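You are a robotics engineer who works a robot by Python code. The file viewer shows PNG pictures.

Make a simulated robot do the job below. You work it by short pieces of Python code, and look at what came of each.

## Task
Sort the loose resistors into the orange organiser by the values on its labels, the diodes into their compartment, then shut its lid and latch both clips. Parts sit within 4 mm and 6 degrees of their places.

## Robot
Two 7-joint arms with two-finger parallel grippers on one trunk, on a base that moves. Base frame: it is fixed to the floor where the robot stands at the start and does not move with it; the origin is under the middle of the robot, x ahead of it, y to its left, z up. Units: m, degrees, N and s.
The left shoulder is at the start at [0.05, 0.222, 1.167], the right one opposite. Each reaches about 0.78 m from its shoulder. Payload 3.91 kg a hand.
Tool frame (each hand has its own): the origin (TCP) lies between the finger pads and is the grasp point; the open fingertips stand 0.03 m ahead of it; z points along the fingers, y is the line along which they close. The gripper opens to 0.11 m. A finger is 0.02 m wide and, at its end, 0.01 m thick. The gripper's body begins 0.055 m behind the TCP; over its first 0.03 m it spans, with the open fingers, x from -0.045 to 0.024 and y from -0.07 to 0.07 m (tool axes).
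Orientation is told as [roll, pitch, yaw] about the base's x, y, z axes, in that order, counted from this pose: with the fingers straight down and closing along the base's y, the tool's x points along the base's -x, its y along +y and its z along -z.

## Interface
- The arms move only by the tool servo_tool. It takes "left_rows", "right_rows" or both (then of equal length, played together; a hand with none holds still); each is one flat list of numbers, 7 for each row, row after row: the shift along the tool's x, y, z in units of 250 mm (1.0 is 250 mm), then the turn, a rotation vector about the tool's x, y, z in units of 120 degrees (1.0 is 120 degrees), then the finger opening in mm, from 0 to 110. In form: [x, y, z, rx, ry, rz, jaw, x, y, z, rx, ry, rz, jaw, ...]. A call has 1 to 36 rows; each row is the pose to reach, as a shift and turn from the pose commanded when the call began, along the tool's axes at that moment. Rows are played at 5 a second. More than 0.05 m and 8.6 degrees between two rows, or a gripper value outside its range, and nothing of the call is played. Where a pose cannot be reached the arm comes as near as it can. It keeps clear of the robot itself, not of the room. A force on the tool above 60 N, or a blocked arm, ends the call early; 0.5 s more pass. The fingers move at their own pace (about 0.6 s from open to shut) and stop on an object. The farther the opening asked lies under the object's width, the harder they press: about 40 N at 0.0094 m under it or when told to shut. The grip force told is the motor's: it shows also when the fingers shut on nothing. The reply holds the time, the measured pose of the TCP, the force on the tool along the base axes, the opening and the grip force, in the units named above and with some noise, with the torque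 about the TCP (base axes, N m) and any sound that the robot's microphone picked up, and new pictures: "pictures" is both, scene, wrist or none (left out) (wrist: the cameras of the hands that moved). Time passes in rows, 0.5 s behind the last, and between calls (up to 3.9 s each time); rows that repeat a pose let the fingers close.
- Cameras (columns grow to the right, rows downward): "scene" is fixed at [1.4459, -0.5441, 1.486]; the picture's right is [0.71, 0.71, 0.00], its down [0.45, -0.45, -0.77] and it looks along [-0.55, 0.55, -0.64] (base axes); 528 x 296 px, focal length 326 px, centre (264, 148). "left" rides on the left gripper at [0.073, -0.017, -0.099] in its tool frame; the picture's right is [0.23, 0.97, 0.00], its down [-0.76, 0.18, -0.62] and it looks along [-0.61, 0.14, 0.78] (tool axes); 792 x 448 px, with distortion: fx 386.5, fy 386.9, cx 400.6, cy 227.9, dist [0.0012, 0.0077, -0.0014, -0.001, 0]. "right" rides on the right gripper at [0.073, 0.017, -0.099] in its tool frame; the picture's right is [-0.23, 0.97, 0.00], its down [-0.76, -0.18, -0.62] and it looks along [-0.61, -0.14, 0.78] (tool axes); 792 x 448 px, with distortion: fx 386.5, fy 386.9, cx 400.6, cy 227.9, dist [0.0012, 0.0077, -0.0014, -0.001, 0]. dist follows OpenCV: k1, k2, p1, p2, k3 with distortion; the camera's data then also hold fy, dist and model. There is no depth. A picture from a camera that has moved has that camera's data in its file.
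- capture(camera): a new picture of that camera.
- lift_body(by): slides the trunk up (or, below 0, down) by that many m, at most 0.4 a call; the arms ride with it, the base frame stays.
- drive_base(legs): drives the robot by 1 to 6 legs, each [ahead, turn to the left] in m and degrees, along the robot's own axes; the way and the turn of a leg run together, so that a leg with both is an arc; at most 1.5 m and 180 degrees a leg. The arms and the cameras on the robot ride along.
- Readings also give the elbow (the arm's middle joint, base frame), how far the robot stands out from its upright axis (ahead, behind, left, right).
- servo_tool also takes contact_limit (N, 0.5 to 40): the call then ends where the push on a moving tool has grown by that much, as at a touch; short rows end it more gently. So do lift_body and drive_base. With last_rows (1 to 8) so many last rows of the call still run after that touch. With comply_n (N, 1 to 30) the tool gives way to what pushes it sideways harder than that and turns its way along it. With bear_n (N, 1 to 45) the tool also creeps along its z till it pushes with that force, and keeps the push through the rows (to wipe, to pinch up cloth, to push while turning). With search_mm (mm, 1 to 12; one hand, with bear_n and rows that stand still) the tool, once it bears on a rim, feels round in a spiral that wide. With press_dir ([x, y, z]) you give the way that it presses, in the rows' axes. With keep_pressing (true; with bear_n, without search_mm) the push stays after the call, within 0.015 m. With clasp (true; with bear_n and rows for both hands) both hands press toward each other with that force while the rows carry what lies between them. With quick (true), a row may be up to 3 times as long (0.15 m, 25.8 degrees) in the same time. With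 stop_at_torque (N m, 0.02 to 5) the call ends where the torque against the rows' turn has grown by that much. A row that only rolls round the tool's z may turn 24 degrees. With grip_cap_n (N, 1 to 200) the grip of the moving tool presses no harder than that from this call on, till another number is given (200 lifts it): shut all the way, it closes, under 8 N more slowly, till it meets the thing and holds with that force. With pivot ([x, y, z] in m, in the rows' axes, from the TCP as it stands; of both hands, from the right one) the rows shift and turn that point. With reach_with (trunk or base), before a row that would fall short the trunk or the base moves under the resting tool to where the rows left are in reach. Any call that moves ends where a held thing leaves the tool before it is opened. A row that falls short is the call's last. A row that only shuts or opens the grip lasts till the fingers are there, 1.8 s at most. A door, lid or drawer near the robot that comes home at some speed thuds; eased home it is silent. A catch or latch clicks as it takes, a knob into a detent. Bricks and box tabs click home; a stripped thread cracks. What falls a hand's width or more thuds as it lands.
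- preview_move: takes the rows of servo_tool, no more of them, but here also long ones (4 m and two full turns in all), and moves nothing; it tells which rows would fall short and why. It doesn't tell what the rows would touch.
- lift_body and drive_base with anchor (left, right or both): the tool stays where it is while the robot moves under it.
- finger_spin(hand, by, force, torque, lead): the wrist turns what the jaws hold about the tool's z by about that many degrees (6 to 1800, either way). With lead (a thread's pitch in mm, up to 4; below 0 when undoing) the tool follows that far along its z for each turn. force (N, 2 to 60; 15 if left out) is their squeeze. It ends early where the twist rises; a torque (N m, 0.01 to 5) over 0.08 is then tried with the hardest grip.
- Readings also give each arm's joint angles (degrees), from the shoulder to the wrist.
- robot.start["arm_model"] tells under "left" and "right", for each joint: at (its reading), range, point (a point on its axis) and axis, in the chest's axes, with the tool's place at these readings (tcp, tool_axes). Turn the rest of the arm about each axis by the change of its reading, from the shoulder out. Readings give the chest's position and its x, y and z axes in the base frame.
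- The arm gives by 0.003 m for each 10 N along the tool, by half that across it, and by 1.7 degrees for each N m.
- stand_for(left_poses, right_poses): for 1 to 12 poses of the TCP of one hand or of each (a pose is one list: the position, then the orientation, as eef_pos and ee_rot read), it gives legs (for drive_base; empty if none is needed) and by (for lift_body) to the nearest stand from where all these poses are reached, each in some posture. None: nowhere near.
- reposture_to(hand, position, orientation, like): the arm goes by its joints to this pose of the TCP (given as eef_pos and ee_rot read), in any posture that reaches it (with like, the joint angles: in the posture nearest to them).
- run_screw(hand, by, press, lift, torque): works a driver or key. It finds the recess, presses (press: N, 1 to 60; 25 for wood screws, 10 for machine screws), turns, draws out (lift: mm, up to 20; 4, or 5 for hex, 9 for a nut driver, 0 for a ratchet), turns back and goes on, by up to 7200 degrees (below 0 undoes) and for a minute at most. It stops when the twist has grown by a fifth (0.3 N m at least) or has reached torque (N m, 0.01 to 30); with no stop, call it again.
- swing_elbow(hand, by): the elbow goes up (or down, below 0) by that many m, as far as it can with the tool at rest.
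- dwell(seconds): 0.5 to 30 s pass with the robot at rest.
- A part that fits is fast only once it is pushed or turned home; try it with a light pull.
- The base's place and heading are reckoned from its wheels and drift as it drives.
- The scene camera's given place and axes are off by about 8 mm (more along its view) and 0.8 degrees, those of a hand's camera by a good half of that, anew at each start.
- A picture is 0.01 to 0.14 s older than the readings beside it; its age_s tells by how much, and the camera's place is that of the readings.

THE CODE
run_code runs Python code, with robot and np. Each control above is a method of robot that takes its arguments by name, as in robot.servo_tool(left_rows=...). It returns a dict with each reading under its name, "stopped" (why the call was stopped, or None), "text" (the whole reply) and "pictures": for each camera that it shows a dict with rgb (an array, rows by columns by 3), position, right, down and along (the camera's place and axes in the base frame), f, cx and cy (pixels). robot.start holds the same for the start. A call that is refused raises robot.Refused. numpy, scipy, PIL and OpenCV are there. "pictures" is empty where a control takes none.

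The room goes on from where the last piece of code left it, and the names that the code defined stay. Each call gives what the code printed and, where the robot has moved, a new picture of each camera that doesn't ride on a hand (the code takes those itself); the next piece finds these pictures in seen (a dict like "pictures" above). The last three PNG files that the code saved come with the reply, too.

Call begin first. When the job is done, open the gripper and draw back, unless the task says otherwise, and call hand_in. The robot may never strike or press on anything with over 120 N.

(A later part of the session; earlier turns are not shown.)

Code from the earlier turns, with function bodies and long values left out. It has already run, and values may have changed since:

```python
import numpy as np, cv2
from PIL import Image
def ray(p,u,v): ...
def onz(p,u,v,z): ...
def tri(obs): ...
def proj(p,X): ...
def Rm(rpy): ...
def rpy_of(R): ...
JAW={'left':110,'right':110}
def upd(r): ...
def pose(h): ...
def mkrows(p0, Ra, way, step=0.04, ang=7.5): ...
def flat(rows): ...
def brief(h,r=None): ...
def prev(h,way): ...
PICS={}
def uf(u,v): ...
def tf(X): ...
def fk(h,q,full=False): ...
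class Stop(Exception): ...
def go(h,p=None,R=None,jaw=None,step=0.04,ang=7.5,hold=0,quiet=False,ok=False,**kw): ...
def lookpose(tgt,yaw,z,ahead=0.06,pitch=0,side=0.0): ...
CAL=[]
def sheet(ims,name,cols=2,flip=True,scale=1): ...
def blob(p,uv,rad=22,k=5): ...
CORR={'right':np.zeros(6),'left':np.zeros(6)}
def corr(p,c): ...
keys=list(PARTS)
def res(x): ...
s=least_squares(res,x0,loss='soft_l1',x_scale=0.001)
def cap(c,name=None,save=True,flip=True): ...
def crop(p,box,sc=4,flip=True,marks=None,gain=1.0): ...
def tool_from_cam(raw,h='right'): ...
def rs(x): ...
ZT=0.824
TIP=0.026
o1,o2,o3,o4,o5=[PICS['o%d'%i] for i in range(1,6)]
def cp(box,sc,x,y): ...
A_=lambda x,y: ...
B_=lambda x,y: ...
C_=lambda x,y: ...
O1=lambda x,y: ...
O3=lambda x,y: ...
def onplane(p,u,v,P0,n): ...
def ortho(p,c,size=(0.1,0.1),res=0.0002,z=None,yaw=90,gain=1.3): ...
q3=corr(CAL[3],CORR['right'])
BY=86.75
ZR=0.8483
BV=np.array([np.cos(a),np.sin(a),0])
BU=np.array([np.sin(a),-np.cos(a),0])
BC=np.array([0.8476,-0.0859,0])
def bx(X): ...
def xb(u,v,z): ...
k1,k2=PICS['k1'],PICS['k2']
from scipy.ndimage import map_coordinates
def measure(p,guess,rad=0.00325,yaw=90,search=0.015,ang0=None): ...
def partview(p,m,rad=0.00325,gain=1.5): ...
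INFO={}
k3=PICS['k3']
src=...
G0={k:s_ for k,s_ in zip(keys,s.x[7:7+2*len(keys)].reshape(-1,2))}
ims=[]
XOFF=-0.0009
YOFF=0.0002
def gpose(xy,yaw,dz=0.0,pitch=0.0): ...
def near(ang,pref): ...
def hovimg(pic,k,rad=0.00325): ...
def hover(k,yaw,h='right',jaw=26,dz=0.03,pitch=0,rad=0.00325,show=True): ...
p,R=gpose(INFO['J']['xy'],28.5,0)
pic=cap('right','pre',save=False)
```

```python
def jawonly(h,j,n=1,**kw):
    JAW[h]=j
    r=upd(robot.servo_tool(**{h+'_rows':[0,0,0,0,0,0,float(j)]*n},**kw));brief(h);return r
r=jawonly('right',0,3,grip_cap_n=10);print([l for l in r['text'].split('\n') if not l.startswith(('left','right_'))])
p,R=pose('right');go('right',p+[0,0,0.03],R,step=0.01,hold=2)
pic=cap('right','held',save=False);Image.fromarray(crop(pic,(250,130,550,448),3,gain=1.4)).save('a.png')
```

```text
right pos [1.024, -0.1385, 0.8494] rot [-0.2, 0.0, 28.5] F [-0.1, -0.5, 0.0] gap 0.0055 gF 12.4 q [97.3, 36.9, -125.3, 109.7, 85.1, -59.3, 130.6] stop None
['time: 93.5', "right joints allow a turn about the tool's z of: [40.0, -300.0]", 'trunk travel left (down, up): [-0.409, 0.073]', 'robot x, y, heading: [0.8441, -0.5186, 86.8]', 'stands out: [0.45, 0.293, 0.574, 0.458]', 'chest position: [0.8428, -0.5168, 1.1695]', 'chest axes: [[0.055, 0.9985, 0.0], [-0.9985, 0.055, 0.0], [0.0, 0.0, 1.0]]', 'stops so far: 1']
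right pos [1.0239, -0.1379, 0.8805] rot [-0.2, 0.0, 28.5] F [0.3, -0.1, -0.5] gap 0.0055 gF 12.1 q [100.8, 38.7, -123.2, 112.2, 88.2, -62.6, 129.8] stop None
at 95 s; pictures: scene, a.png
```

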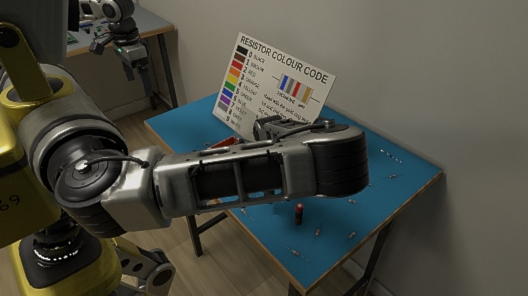

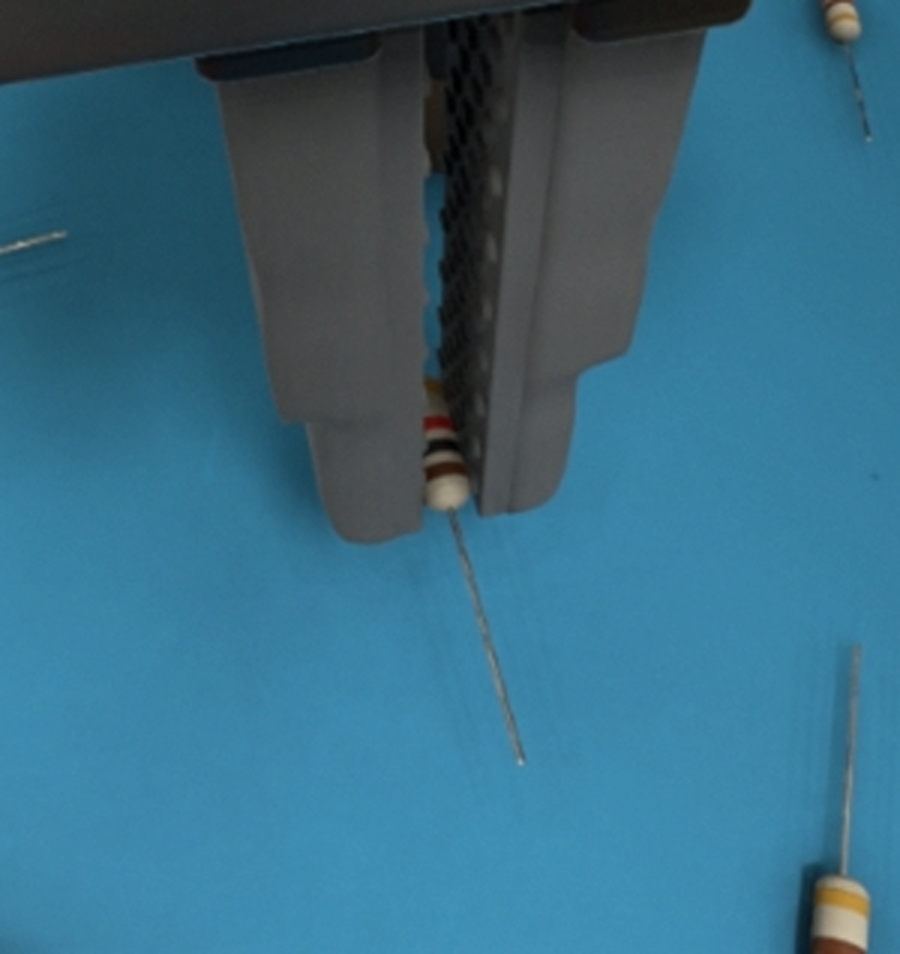

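```python
def intool(pic,u,v,z,h='right'):
    T,R=tool_from_cam(pic['raw'],h);X=onplane(pic,*uf(u,v),T+R@[0,0,z],R[:,2]);return R.T@(X-T)
print(intool(pic,423.2,383.8,0.0224),intool(pic,400.8,300,0.0224))
COMP={'220':-0.0875,'470':-0.0525,'1k':-0.0175,'5.6k':0.0175,'33k':0.0525,'D':0.0875}
VC=0.007
def cpose(c,ztip,du=0,dv=0,xin=XOFF):
    R=Rm([0,0,BY]);return xb(COMP[c]+du,VC+dv,ztip)-R@np.array([xin,YOFF,TIP]),R
p,R=pose('right');go('right',[p[0],p[1],0.92],R,quiet=True)
p,R=cpose('1k',0.89);go('right',p,R,quiet=True)
p,R=cpose('1k',0.854);go('right',p,R,step=0.012,hold=3);print(p)
pic=cap('right','pl')
im=ortho(pic,BC,size=(0.25,0.13),res=0.00017,z=ZR,yaw=BY,gain=1.5)[0].copy()
def boxlines(im,res=0.00017):
    h,w=im.shape[:2]
    for u in np.arange(-0.105,0.106,0.035): x=int(round((w-1)/2+u/res));cv2.line(im,(x,0),(x,h),(0,255,0),1)
    for v in (VC-0.042,VC+0.042): y=int(round((h-1)/2-v/res));cv2.line(im,(0,y),(w,y),(0,255,0),1)
    return im
Image.fromarray(boxlines(im)).save('a.png')
```

```text
[0.0371 0.0005 0.0224] [0.0091 0.0001 0.0224]
right pos [0.8309, -0.0802, 0.8796] rot [-0.1, 0.3, 86.6] F [0.5, 0.0, 0.6] gap 0.0055 gF 12.4 q [92.4, 2.8, -112.4, 79.4, 97.0, -68.7, 75.1] stop None
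[ 0.8307 -0.0788  0.88  ]
at 99 s; pictures: scene, pl.png, a.png
```

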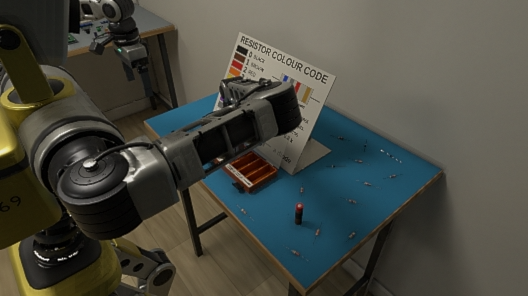

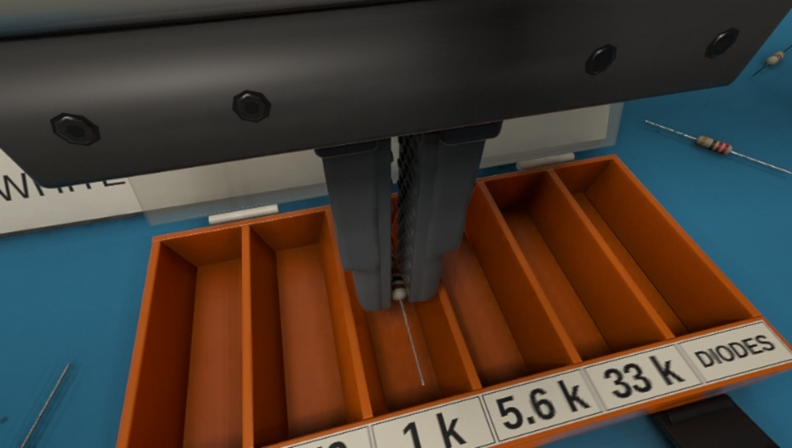

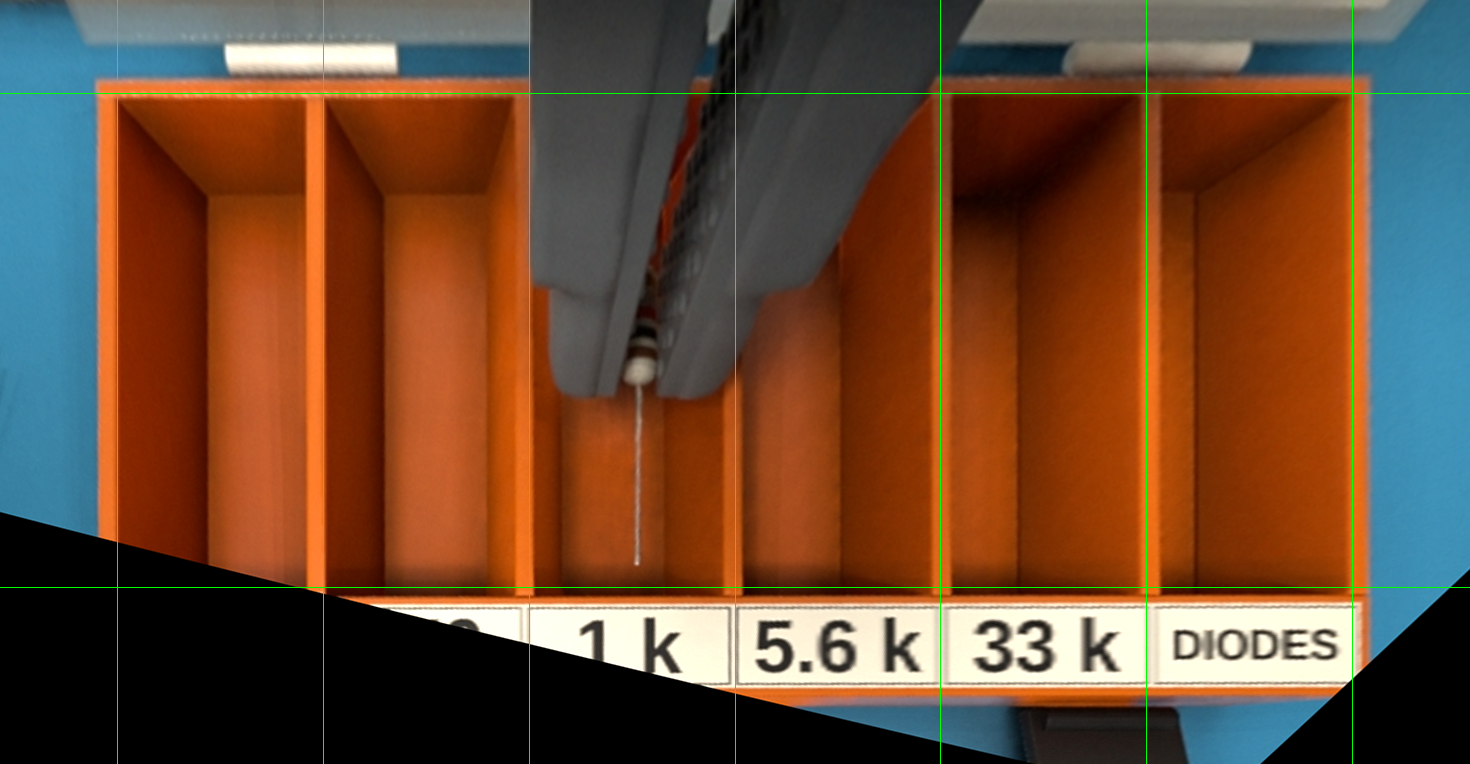

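```python
PITCH=0.0354
COMP={c:(i-2.5)*PITCH for i,c in enumerate(['220','470','1k','5.6k','33k','D'])}
VC=0.006;VF=VC-0.0423;VB=VC+0.0423
def setbox(c,yaw):
    global BC,BY,BU,BV
    BC=np.array([c[0],c[1],0.]);BY=yaw;a=np.radians(BY);BV=np.array([np.cos(a),np.sin(a),0]);BU=np.array([np.sin(a),-np.cos(a),0])
def fitbox(pic,rng=0.004,arng=1.5,apply=True):
    res=0.0002
    im,X=ortho(pic,BC,size=(0.28,0.17),res=res,z=ZR,yaw=BY,gain=1)
    f=cv2.GaussianBlur(im.astype(np.float32),(0,0),1.2)
    g=np.log(f[...,0]+f[...,1]+15)
    valid=cv2.erode((im.sum(2)>12).astype(np.uint8),np.ones((11,11)))
    org=cv2.dilate(((f[...,0]>1.7*f[...,2]+5)).astype(np.uint8),np.ones((7,7)))
    gu=np.clip(cv2.Sobel(g,cv2.CV_32F,1,0)/8,-0.08,0.08)*valid*org;gv=-np.clip(cv2.Sobel(g,cv2.CV_32F,0,1)/8,-0.08,0.08)*valid*org
    vs=np.arange(VF+0.002,VB-0.002,0.002)
    EU=[(k*PITCH+sg*0.0015,v,-sg) for k in range(-2,3) for sg in(-1,1) for v in vs]+[(sg*(3*PITCH-0.0015),v,sg) for sg in (-1,1) for v in vs]
    us=[c+d for c in COMP.values() for d in np.arange(-0.013,0.0131,0.001)]
    EV=[(u,VF,-1) for u in us]+[(u,VB,1) for u in us]
    EU=np.array(EU);EV=np.array(EV);h,w=g.shape
    def sc(x,parts=(1,1)):
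        du,dv,a=x;c,s_=np.cos(np.radians(a)),np.sin(np.radians(a));t=0
        for E,G,on in((EU,gu,parts[0]),(EV,gv,parts[1])):
            if not on: continue
            U=c*E[:,0]-s_*E[:,1]+du/1000;V=s_*E[:,0]+c*E[:,1]+dv/1000
            t+=(map_coordinates(G,[(h-1)/2-V/res,(w-1)/2+U/res],order=1)*E[:,2]).sum()
        return t
    gr=np.arange(-rng*1000,rng*1000+.01,0.4);best=(-1e9,)
    for a in np.arange(-arng,arng+.01,0.3):
        du=max(gr,key=lambda d:sc((d,0,a),(1,0)));dv=max(gr,key=lambda d:sc((du,d,a),(0,1)))
        v=sc((du,dv,a))
        if v>best[0]:best=(v,du,dv,a)
    from scipy.optimize import minimize
    x0=np.array(best[1:]);o=minimize(lambda x:-sc(x),x0,method='Nelder-Mead',options=dict(initial_simplex=np.vstack([x0,x0+np.diag([.3,.3,.2])]),xatol=0.02))
    print('box shift u,v mm, deg',o.x,'score',round(-o.fun,1))
    if apply: setbox(BC+BU*o.x[0]/1000+BV*o.x[1]/1000,BY+o.x[2])
    return o.x,-o.fun
def boxlines(im,res=0.00017):
    h,w=im.shape[:2]
    for u in np.arange(-3,4)*PITCH: x=int(round((w-1)/2+u/res));cv2.line(im,(x,0),(x,h),(0,255,0),1)
    for v in (VF,VB): y=int(round((h-1)/2-v/res));cv2.line(im,(0,y),(w,y),(0,255,0),1)
    return im
for q in (o1,o2,o3): fitbox(q,apply=False)
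fitbox(pic);fitbox(pic)
p,R=cpose('1k',0.850);go('right',p,R,hold=2);print(bx(p),bx(pose('right')[0]))
p,R=cpose('1k',0.8285);r=go('right',p,R,step=0.003,hold=2,contact_limit=3,ok=True);print(bx(p),bx(pose('right')[0]))
pic=cap('right','pl2',save=False);Image.fromarray(crop(pic,(250,130,550,448),3,gain=1.4)).save('a.png');fitbox(pic,apply=False)
```

```text
box shift u,v mm, deg [-1.      0.8     0.0002] score 35.4
box shift u,v mm, deg [0.6893 0.8562 0.2186] score 52.2
box shift u,v mm, deg [0.8176 1.0798 0.3068] score 42.1
box shift u,v mm, deg [-0.3999  0.2004  0.0006] score 46.0
box shift u,v mm, deg [-0. -0.  0.] score 46.0
right pos [0.8303, -0.0796, 0.8756] rot [-0.1, 0.2, 86.6] F [0.1, 0.2, 0.6] gap 0.0055 gF 12.0 q [92.0, 2.5, -112.6, 78.9, 96.8, -68.5, 74.9] stop None
[-0.0175  0.0051  0.876 ] [-0.0172  0.0051  0.8756]
right pos [0.8305, -0.0784, 0.8638] rot [0.3, -0.2, 87.0] F [0.4, 0.1, -0.7] gap 0.0054 gF 12.3 q [90.6, 2.4, -113.1, 78.3, 95.5, -67.3, 74.4] stop stopped in row 6 (right hand): the force on the tool changed by as much as was asked; the commanded pose now lies on the row's line, as far along as the tool got
[-0.0175  0.0051  0.8545] [-0.0171  0.0063  0.8638]
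box shift u,v mm, deg [0.1648 0.6947 0.0688] score 41.1
at 102 s; pictures: scene, a.png
```

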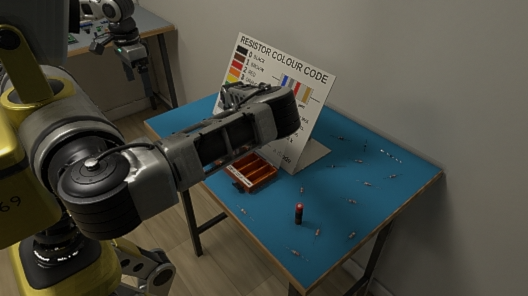

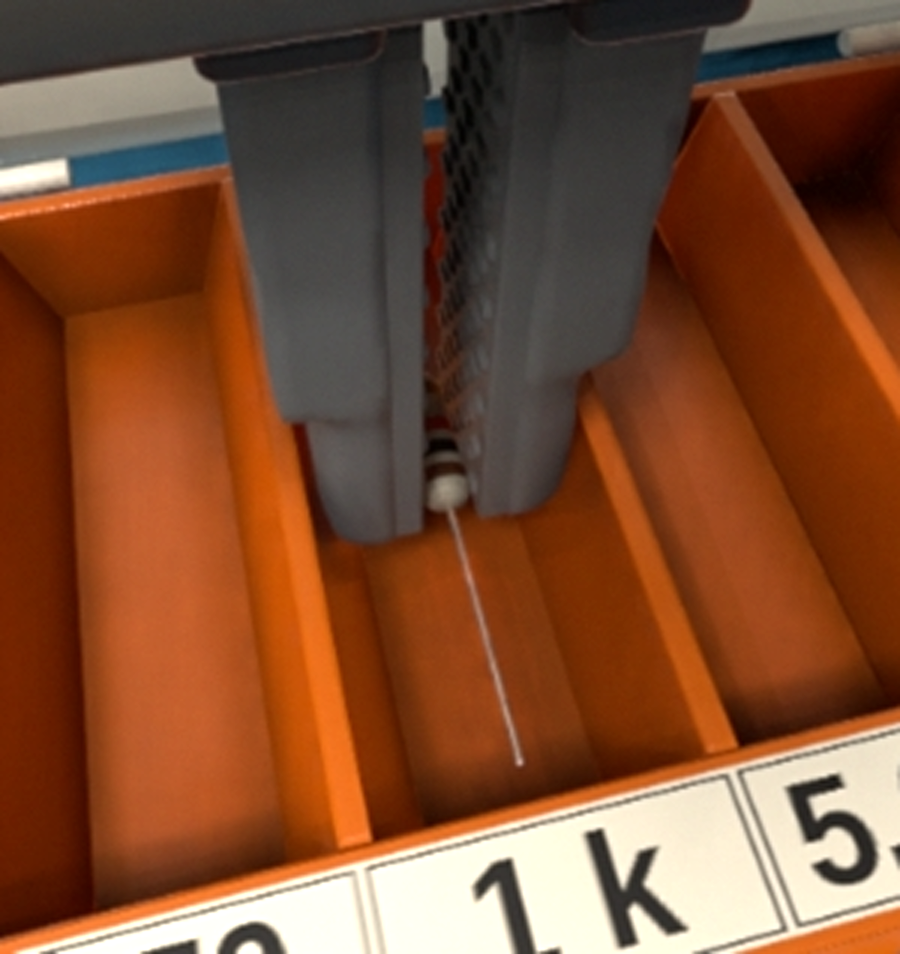

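```python
p,R=cpose('1k',0.8452);go('right',p,R,step=0.004,hold=2);print(bx(p),bx(pose('right')[0]))
r=jawonly('right',9,3);print([l for l in r['text'].split('\n') if not l.startswith(('left','right','chest','trunk','robot','stands'))])
p,R=cpose('1k',0.89);go('right',p,R,step=0.01,hold=1)
p,R=cpose('1k',0.90,dv=-0.02);go('right',p,R,jaw=70,hold=2)
pic=cap('right','pl3');fitbox(pic,apply=False)
```

```text
right pos [0.8291, -0.0796, 0.8729] rot [-0.1, 0.2, 86.4] F [-0.5, 0.1, -0.2] gap 0.0055 gF 12.8 q [91.3, 2.4, -112.5, 78.7, 96.2, -68.5, 75.1] stop None
[-0.0175  0.0051  0.8712] [-0.0184  0.005   0.8729]
right pos [0.829, -0.0795, 0.873] rot [-0.3, 0.0, 86.6] F [-0.4, -0.5, 0.6] gap 0.0084 gF 0.0 q [91.4, 2.3, -112.6, 78.7, 96.0, -68.5, 75.4] stop None
['time: 103.5', 'stops so far: 1']
right pos [0.8298, -0.0794, 0.9156] rot [-0.3, 0.0, 86.6] F [0.6, -0.1, -0.4] gap 0.0084 gF 0.1 q [95.5, 3.9, -109.0, 81.4, 98.4, -72.8, 75.6] stop None
right pos [0.8299, -0.101, 0.9262] rot [0.5, -0.1, 87.0] F [-0.2, 0.2, -0.5] gap 0.0694 gF 0.0 q [97.4, 5.6, -109.2, 87.6, 98.5, -71.5, 79.3] stop None
box shift u,v mm, deg [-0.144  -0.2639  0.3294] score 40.5
at 106 s; pictures: scene, pl3.png
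```

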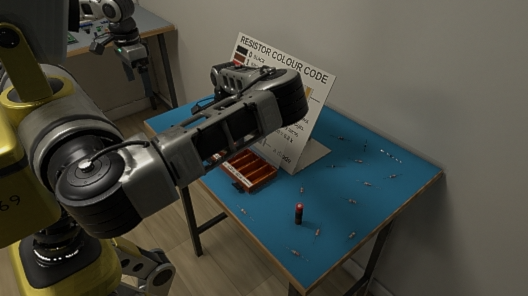

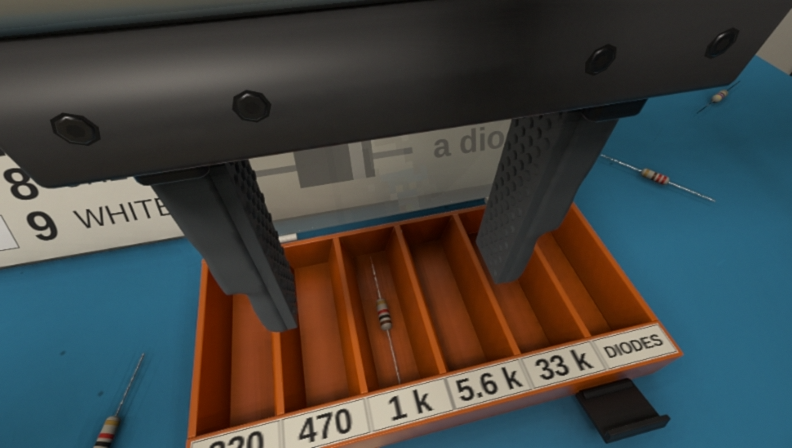

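```python
ZS=0.935
def texts(r): return [l for l in r['text'].split('\n') if not l.startswith(('left_','right_','chest','trunk','robot x','stands','time','stops so far','right joints allow','left joints allow'))]
def jawonly(h,j,n=1,**kw):
    JAW[h]=j
    r=upd(robot.servo_tool(**{h+'_rows':[0,0,0,0,0,0,float(j)]*n},**kw))
    if texts(r): print('TEXT',texts(r))
    return r
def leadtip(pic,h='right',z=0.0228):
    T,R=tool_from_cam(pic['raw'],h);xs=np.arange(0.012,0.048,0.0002);ys=np.arange(-0.004,0.00401,0.0001)
    G=np.array([[T+R@[x,y,z] for y in ys] for x in xs]);uv=proj(pic,G.reshape(-1,3)).reshape(len(xs),len(ys),2).astype(np.float32)
    im=cv2.remap(pic['rgb'],uv[...,0],uv[...,1],cv2.INTER_CUBIC).astype(np.float32);s=(im[...,0]+4)/(im[...,2]+4)
    s=cv2.GaussianBlur(s,(0,0),1.5);rid=s.max(1)-np.median(s,1);on=rid>0.35*np.median(rid[15:90])
    i=15
    while i<len(xs)-4 and on[i:i+4].any(): i+=1
    return xs[i],ys[s[max(i-6,0)].argmax()]
HELD={}
def grab(k,yaw,h='right',pitch=0,jaw=16,lift=0.03):
    p,R=gpose(INFO[k]['xy'],yaw,0.006,pitch);go(h,p,R,jaw=jaw,step=0.01,hold=2,quiet=True)
    p,R=gpose(INFO[k]['xy'],yaw,0,pitch);r=go(h,p,R,step=0.003,hold=2,contact_limit=3,ok=True,quiet=True)
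    e=pose(h)[0]-p
    if (e[2]>0.0006 and not r['stopped']) or np.linalg.norm(e[:2])>0.0018:
        r=go(h,p,R,step=0.003,hold=2,contact_limit=3,ok=True,quiet=True);e=pose(h)[0]-p
    print('at grasp err mm',e*1000,r['stopped'])
    if e[2]>0.002: raise Stop('too high')
    r=jawonly(h,0,3,grip_cap_n=10);g=r[h+'_finger_gap']
    p,R=pose(h);r=go(h,p+[0,0,lift],R,step=0.01,hold=2,quiet=True)
    pic=cap(h,'held',save=False);g=r[h+'_finger_gap']
    x,y=leadtip(pic,h,0.0228 if k[0]!='d' else 0.0218);print('gap',g,'lead tip',x,y)
    if g<0.004: raise Stop('empty')
    HELD[h]=dict(k=k,xin=x-0.038)
    return pic
def pick(k,pref=87,h='right',rad=0.003,jaw=16,hjaw=26):
    p,R=pose(h)
    if p[2]<ZS-0.005: go(h,[p[0],p[1],ZS],R,quiet=True)
    yaw=near(INFO[k]['ang'],pref)
    go(h,[*INFO[k]['xy'],ZS],[0,0,yaw],jaw=hjaw,quiet=True)
    m=hover(k,yaw,h,jaw=hjaw,rad=rad,show=False)
    if m is None: raise Stop('not found')
    yaw=near(m['ang'],yaw);a=hovimg(PICS['hov'],k,rad)
    pic=grab(k,yaw,h,jaw=jaw)
    b=crop(pic,(280,212,516,448),3,gain=1.4)
    Image.fromarray(np.hstack([a,b[:a.shape[0]]])).save('pick_%s.png'%k)
def place(c,du,h='right',ztip=0.8500,open_=11,look=True):
    xin=HELD[h]['xin'];k=HELD[h]['k']
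    if abs(xin-XOFF)>0.003: raise Stop('held off centre')
    p,R=pose(h)
    if p[2]<ZS-0.005: go(h,[p[0],p[1],ZS],R,quiet=True)
    p,R=cpose(c,ZS-TIP,du,xin=xin);go(h,p,R,quiet=True)
    p,R=cpose(c,0.857,du,xin=xin);go(h,p,R,step=0.015,hold=3,quiet=True)
    pic=cap(h,'pl',save=False);x,sc=fitbox(pic,apply=False)
    if sc<25 or np.abs(x[:2]).max()>3.5: raise Stop('box fit')
    setbox(BC+BU*x[0]/1000+BV*x[1]/1000,BY+x[2]*0.5)
    p,R=cpose(c,ztip,du,xin=xin);r=go(h,p,R,step=0.003,hold=2,contact_limit=3,ok=True,quiet=True)
    e=pose(h)[0]-p
    if np.linalg.norm(e)>0.0013 and not r['stopped']: r=go(h,p,R,step=0.003,hold=2,contact_limit=3,ok=True,quiet=True);e=pose(h)[0]-p
    print('release err mm',e*1000,r['stopped'])
    jawonly(h,open_,3)
    p,R=cpose(c,0.90,du,dv=-0.0);go(h,p,R,step=0.012,quiet=True)
    p,R=cpose(c,0.905,0,dv=-0.02);go(h,p,R,jaw=70,hold=2,quiet=True)
    pic=cap(h,'pl_'+k,save=False)
    Image.fromarray(crop(pic,(130,170,700,448),2,gain=1.5)).save('placed_%s.png'%k)
print(prev('left',[([0.48,-0.25,1.05],Rm([0,0,87]),110)])['text'])
go('left',[0.48,-0.25,1.05],[0,0,87])
pick('F')
```

```text
every row is in reach
left pos [0.4794, -0.2515, 1.051] rot [-0.2, -0.2, 86.9] F [0.8, 0.7, -1.0] gap 0.11 gF 0.1 q [137.6, 103.8, -114.4, 135.2, 99.0, -112.6, 35.5] stop None
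right pos [1.0453, -0.0313, 0.8808] rot [0.0, 0.4, 125.4] F [-1.0, 1.1, -0.3] gap 0.0273 gF 0.1 q [92.7, 33.2, -112.0, 84.5, 94.5, -70.2, 11.4] stop None
F {'xy': array([ 1.0428, -0.0323]), 'ang': np.float64(125.75), 'score': np.float32(0.2999996), 'area': np.float64(111.64000000000001), 'off': np.float64(0.0)} shift mm [-1.3118 -1.5198]
at grasp err mm [-0.2947 -0.5423 -0.1   ] None
gap 0.0051 lead tip 0.03780000000000007 0.0007999999999999917
at 116 s; pictures: scene, pick_F.png
```

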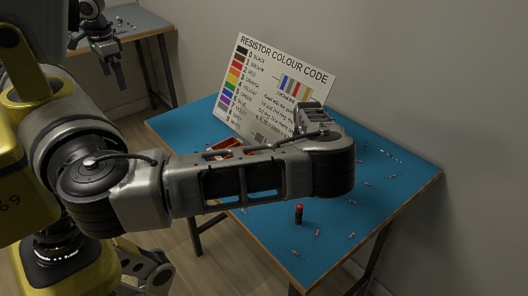

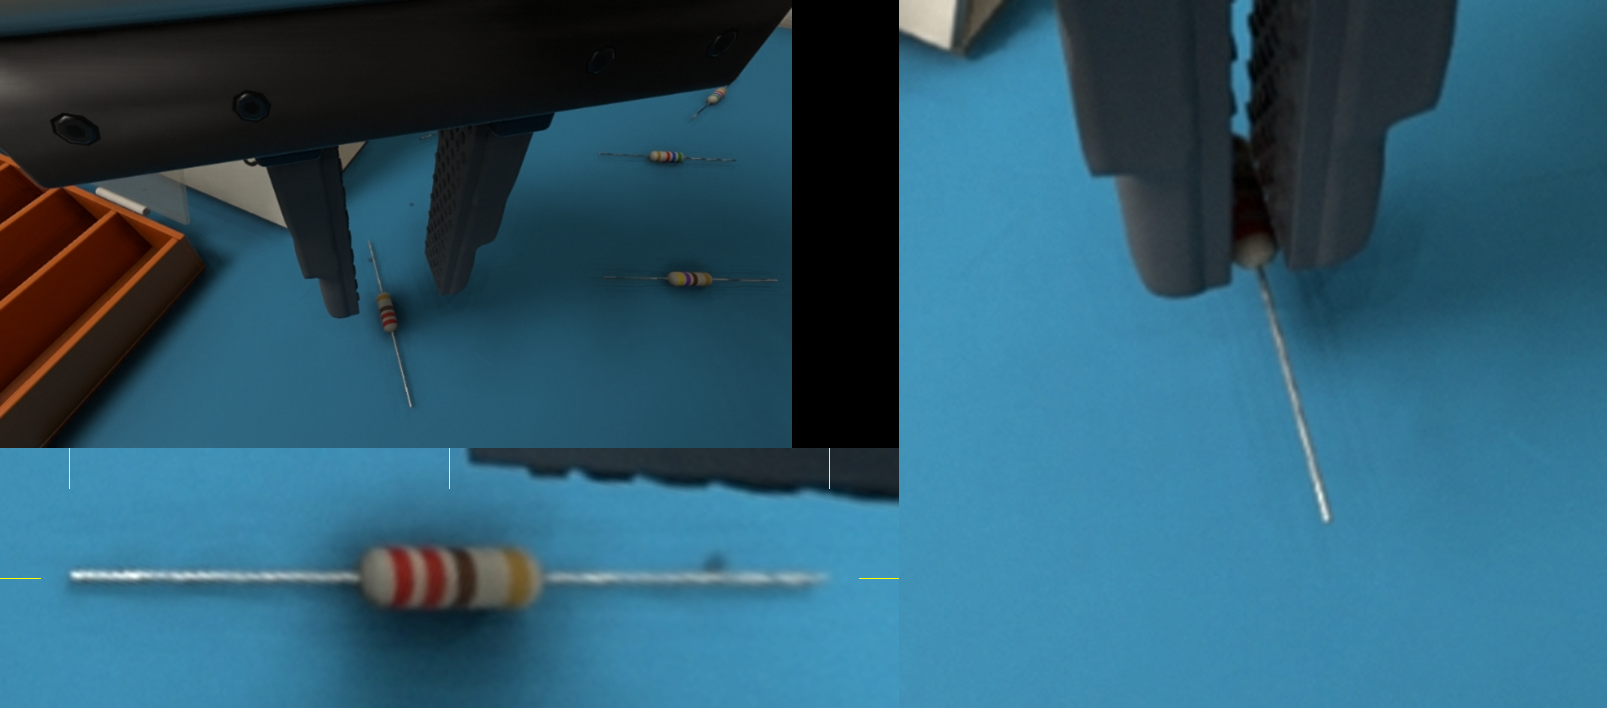

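```python
def via_front(h='right'):
    p,R=pose(h)
    if p[2]<ZS-0.005: go(h,[p[0],p[1],ZS],R,quiet=True)
    b=bx(pose(h)[0])
    if b[1]>0.02 and b[0]>0.1: go(h,xb(max(b[0],0.2) if b[0]<0.26 else 0.26,0.0,ZS),[0,0,BY],quiet=True)
via_front();place('220',-0.006)
```

```text
box shift u,v mm, deg [-1.6085 -0.5541  0.2123] score 36.6
release err mm [0.4653 1.1771 0.    ] None
at 128 s; pictures: scene, placed_F.png
```

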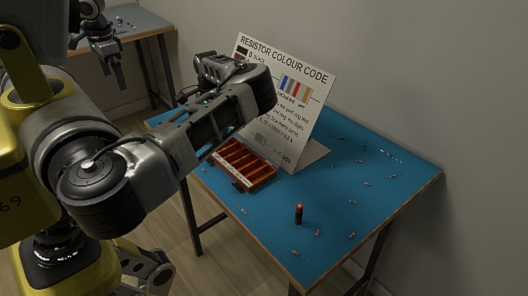

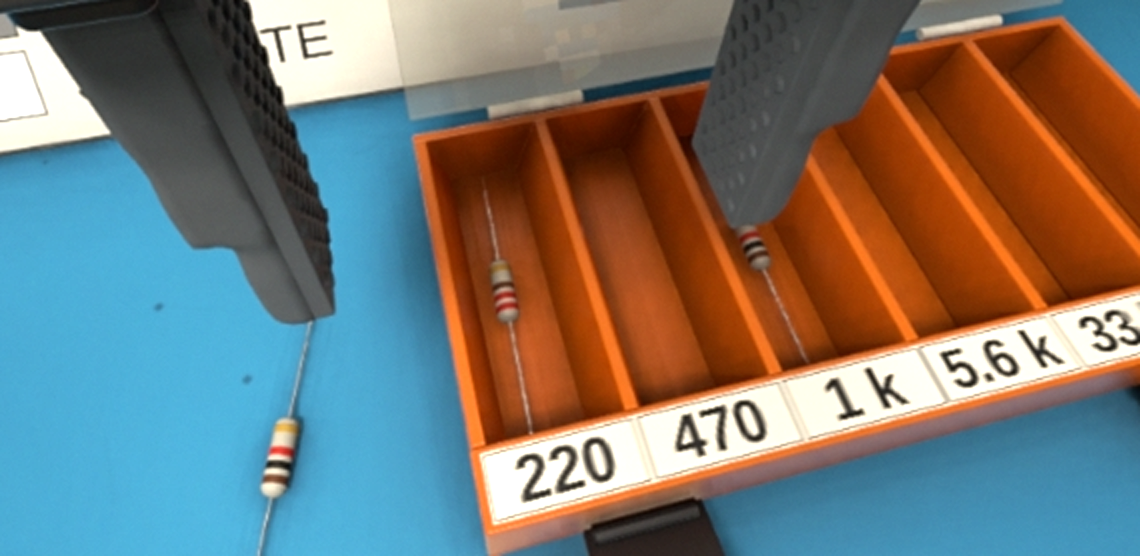

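```python
print(prev('right',[(*gpose(INFO['K']['xy'],71,0.06),26),(*gpose(INFO['K']['xy'],71,0),26)])['text'])
pick('K')
```

```text
every row is in reach
right pos [0.6937, -0.0995, 0.8806] rot [0.0, 0.2, 70.7] F [-0.8, 0.2, -0.9] gap 0.0274 gF 0.7 q [85.7, -22.7, -108.4, 52.0, 97.5, -74.5, 90.3] stop None
K {'xy': array([ 0.6938, -0.0993]), 'ang': np.float64(71.0), 'score': np.float32(0.2988645), 'area': np.float64(111.08000000000003), 'off': np.float64(0.0)} shift mm [-1.0015 -0.3389]
at grasp err mm [ 0.8849 -0.3093  0.5   ] None
gap 0.0051 lead tip 0.03780000000000007 0.000599999999999992
at 137 s; pictures: scene, pick_K.png
```

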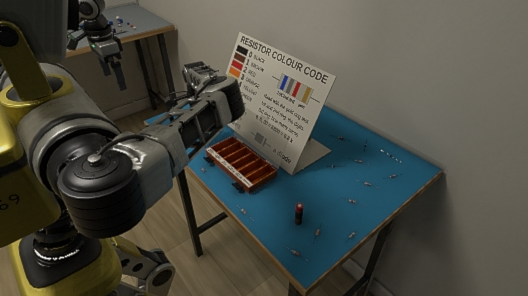

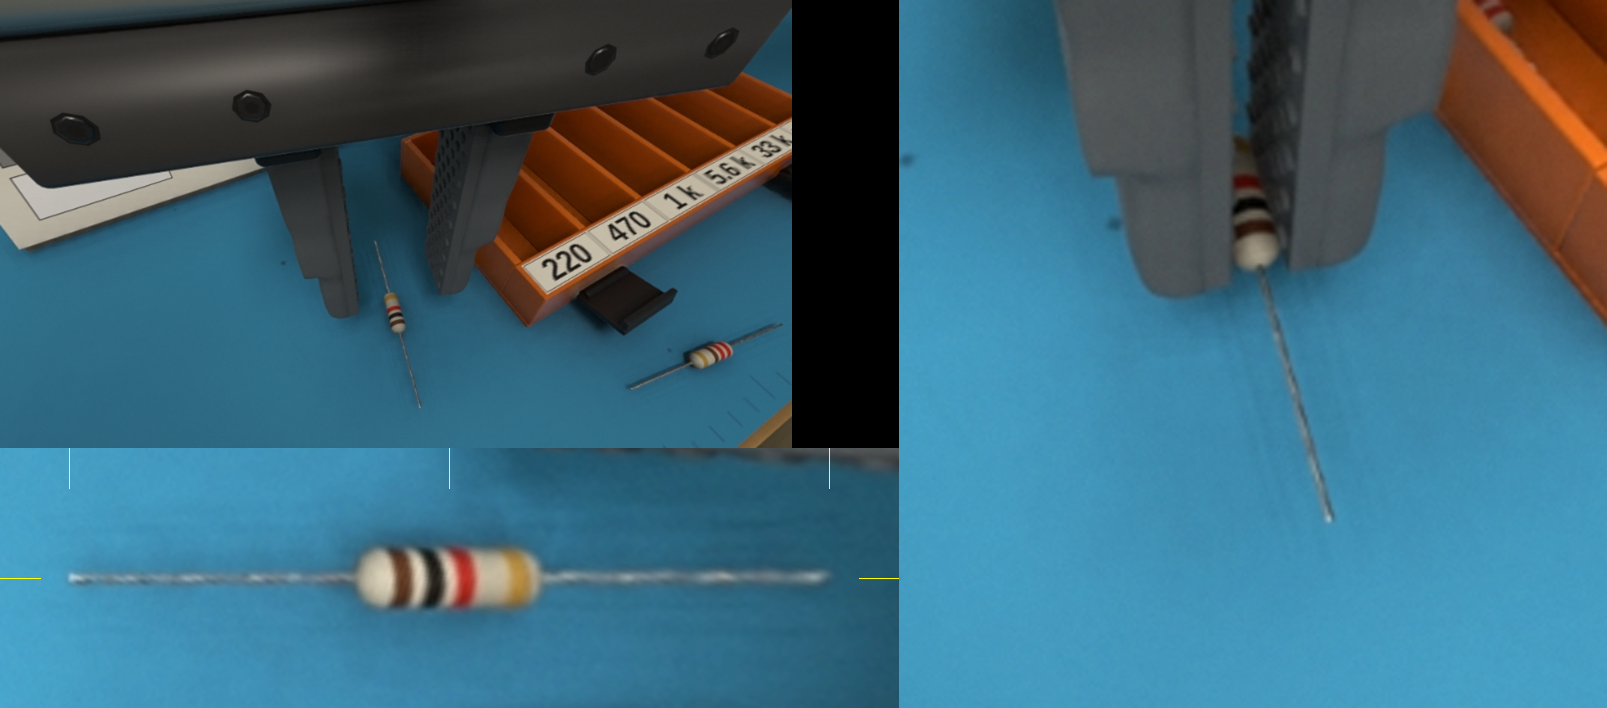

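```python
place('1k',0.0062)
go('right',[*INFO['L']['xy'],ZS],[0,0,167.5],jaw=22,quiet=True)
m=hover('L',167.5,jaw=22,rad=0.003,dz=0.035)
```

```text
box shift u,v mm, deg [ 1.0006  0.6003 -0.0003] score 44.0
release err mm [-0.7418  0.0838  0.8   ] None
right pos [0.789, -0.1808, 0.8851] rot [0.0, -0.2, 167.5] F [-0.7, -0.5, -0.3] gap 0.0218 gF 0.1 q [89.6, 0.2, -107.2, 96.8, 87.3, -72.9, 16.5] stop None
L {'xy': array([ 0.7886, -0.1805]), 'ang': np.float64(167.25), 'score': np.float32(0.29996046), 'area': np.float64(115.24000000000002), 'off': np.float64(0.0)} shift mm [-0.5975 -0.5984]
at 150 s; pictures: scene, placed_K.png, hov_L.png
```

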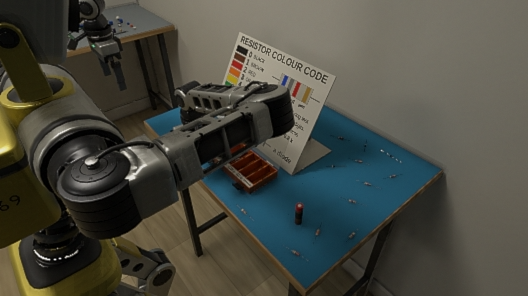

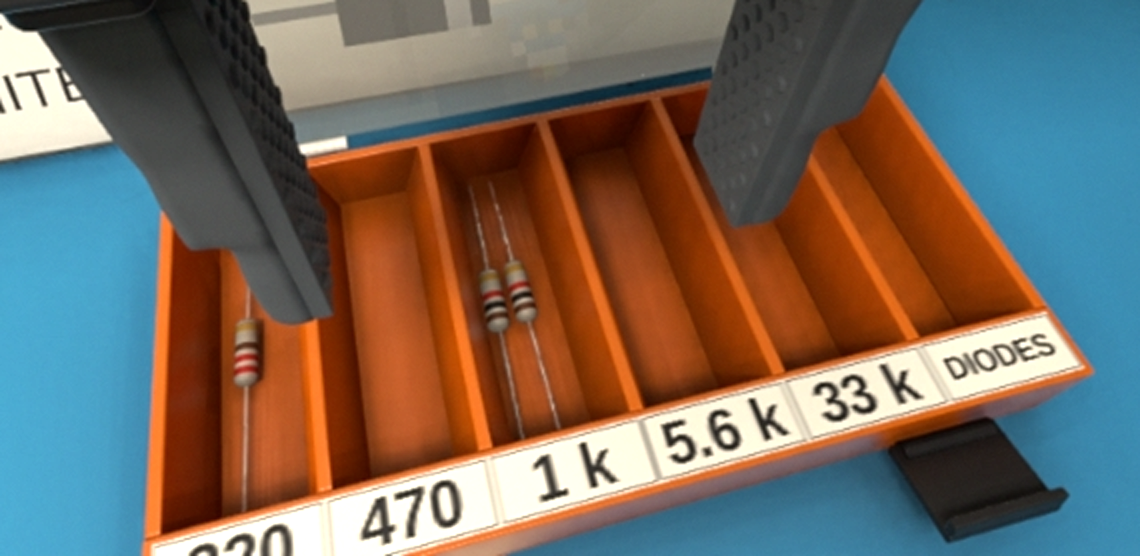

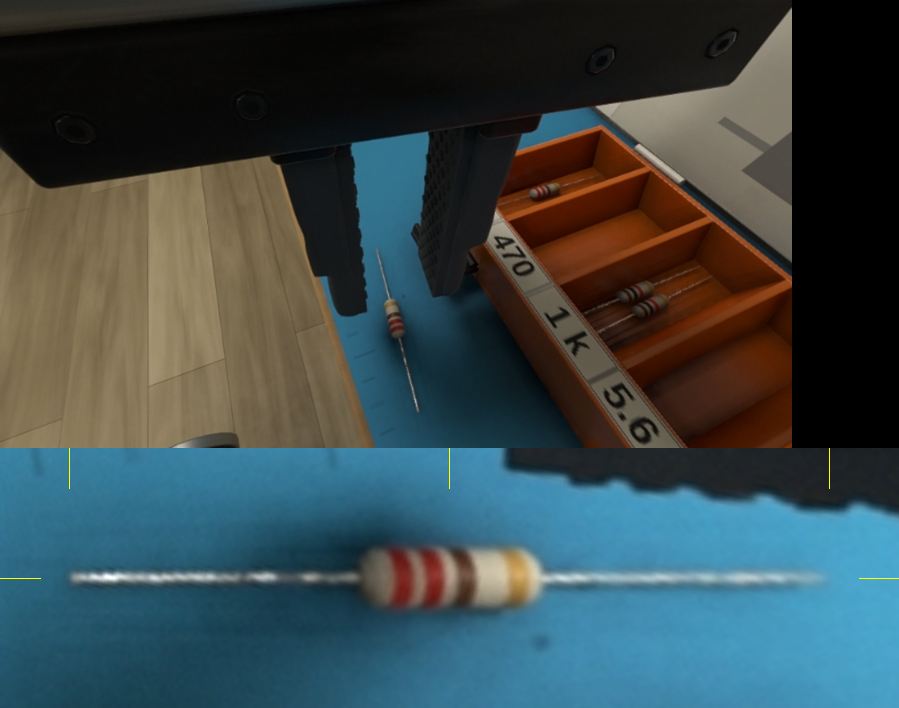

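```python
print(bx([*INFO['L']['xy'],0]))
jawonly('right',12.5,2)
p,R=gpose(INFO['L']['xy'],167.25,0.028);go('right',p,R,hold=2)
p,R=gpose(INFO['L']['xy'],167.25,0.008);r=go('right',p,R,step=0.004,hold=1,contact_limit=2.5)
pic=grab('L',167.25,jaw=12.5,lift=0.04)
Image.fromarray(crop(pic,(280,180,560,448),3,gain=1.4)).save('a.png')
```

```text
[-0.0527 -0.0979  0.    ]
right pos [0.7913, -0.1804, 0.8798] rot [0.2, 0.3, 167.0] F [0.1, -0.1, 0.1] gap 0.0131 gF 0.1 q [88.8, -0.1, -107.7, 95.8, 87.2, -72.8, 16.4] stop None
right pos [0.7892, -0.1805, 0.858] rot [0.1, -0.2, 167.1] F [-0.8, -0.1, -1.1] gap 0.0131 gF 0.0 q [86.4, -0.7, -109.5, 94.6, 84.5, -70.9, 16.7] stop None
at grasp err mm [0.1073 1.2688 0.2   ] None
gap 0.0051 lead tip 0.037600000000000064 0.0006999999999999923
at 158 s; pictures: scene, a.png
```

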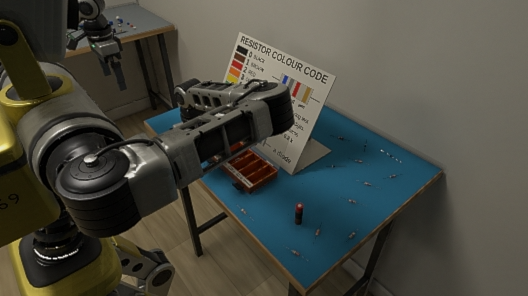

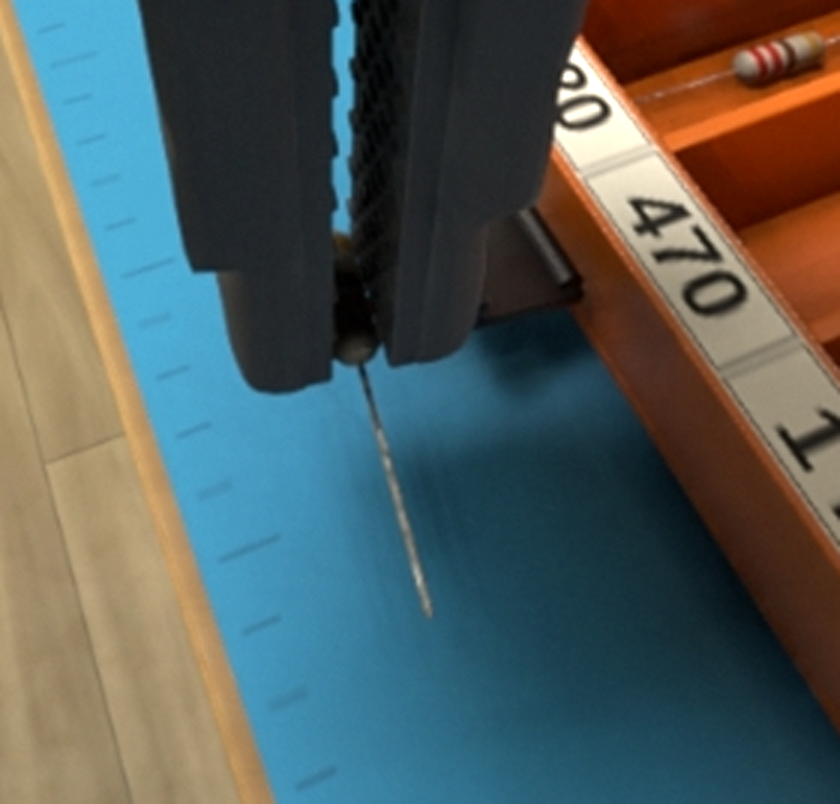

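```python
place('220',0.0055)
pick('M',pref=100)
```

```text
box shift u,v mm, deg [ 3.0298 -0.869   0.0776] score 39.6
release err mm [-1.3092 -1.1477 -1.1   ] stopped in row 4 (right hand): the force on the tool changed by as much as was asked; the commanded pose now lies on the row's line, as far along as the tool got
right pos [0.9894, -0.1964, 0.8813] rot [-0.3, 0.0, 178.1] F [0.9, 0.1, -0.5] gap 0.0269 gF 0.0 q [91.3, 39.6, -113.5, 123.8, 77.6, -70.7, -5.1] stop None
M {'xy': array([ 0.9889, -0.1957]), 'ang': np.float64(178.0), 'score': np.float32(0.29999995), 'area': np.float64(113.36000000000003), 'off': np.float64(0.0)} shift mm [-0.1665 -0.9167]
at grasp err mm [1.4315 0.0497 0.    ] None
gap 0.0053 lead tip 0.03600000000000006 0.0006999999999999923
at 178 s; pictures: scene, placed_L.png, pick_M.png
```

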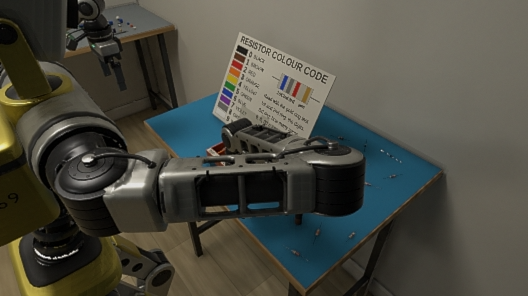

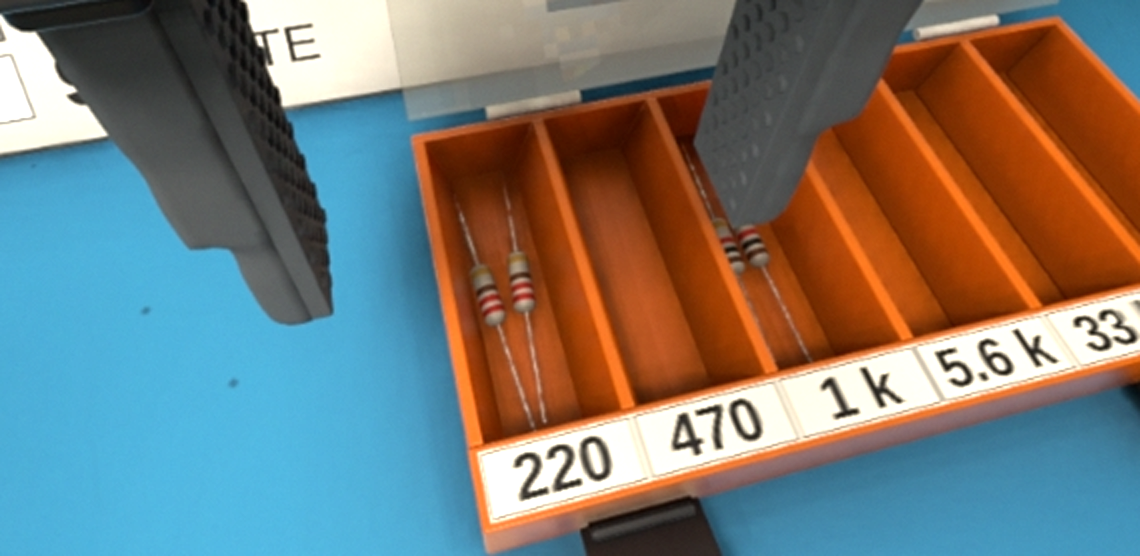

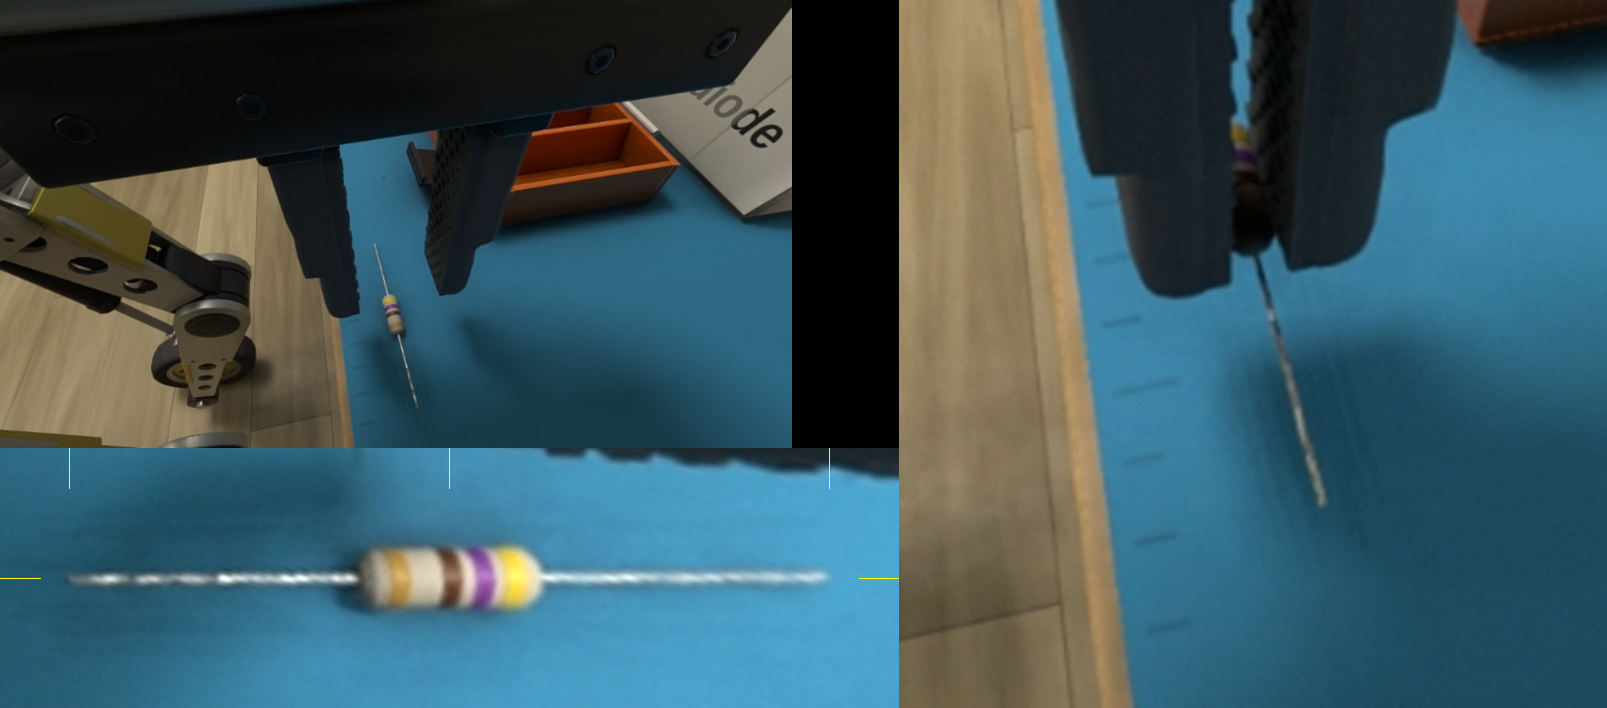

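```python
place('470',-0.005,ztip=0.851)
def inview(pic,u0=0,size=(0.23,0.11),res=0.00015,z=0.830,gain=1.6):
    im=ortho(pic,xb(u0,VC,0),size=size,res=res,z=z,yaw=BY,gain=gain)[0].copy();h,w=im.shape[:2]
    for c in COMP.values():
        x=int(round((w-1)/2+(c-u0)/res));cv2.line(im,(x,0),(x,40),(0,255,0),1);cv2.line(im,(x,h-40),(x,h),(0,255,0),1)
    return im
Image.fromarray(np.vstack([inview(PICS['pl_'+k],-0.04,size=(0.16,0.09),res=0.00018) for k in ('F','M')])).save('a.png')
```

```text
box shift u,v mm, deg [ 1.4858  0.5952 -0.1433] score 43.7
release err mm [0.1892 0.1126 0.9   ] None
at 188 s; pictures: scene, placed_M.png, a.png
```

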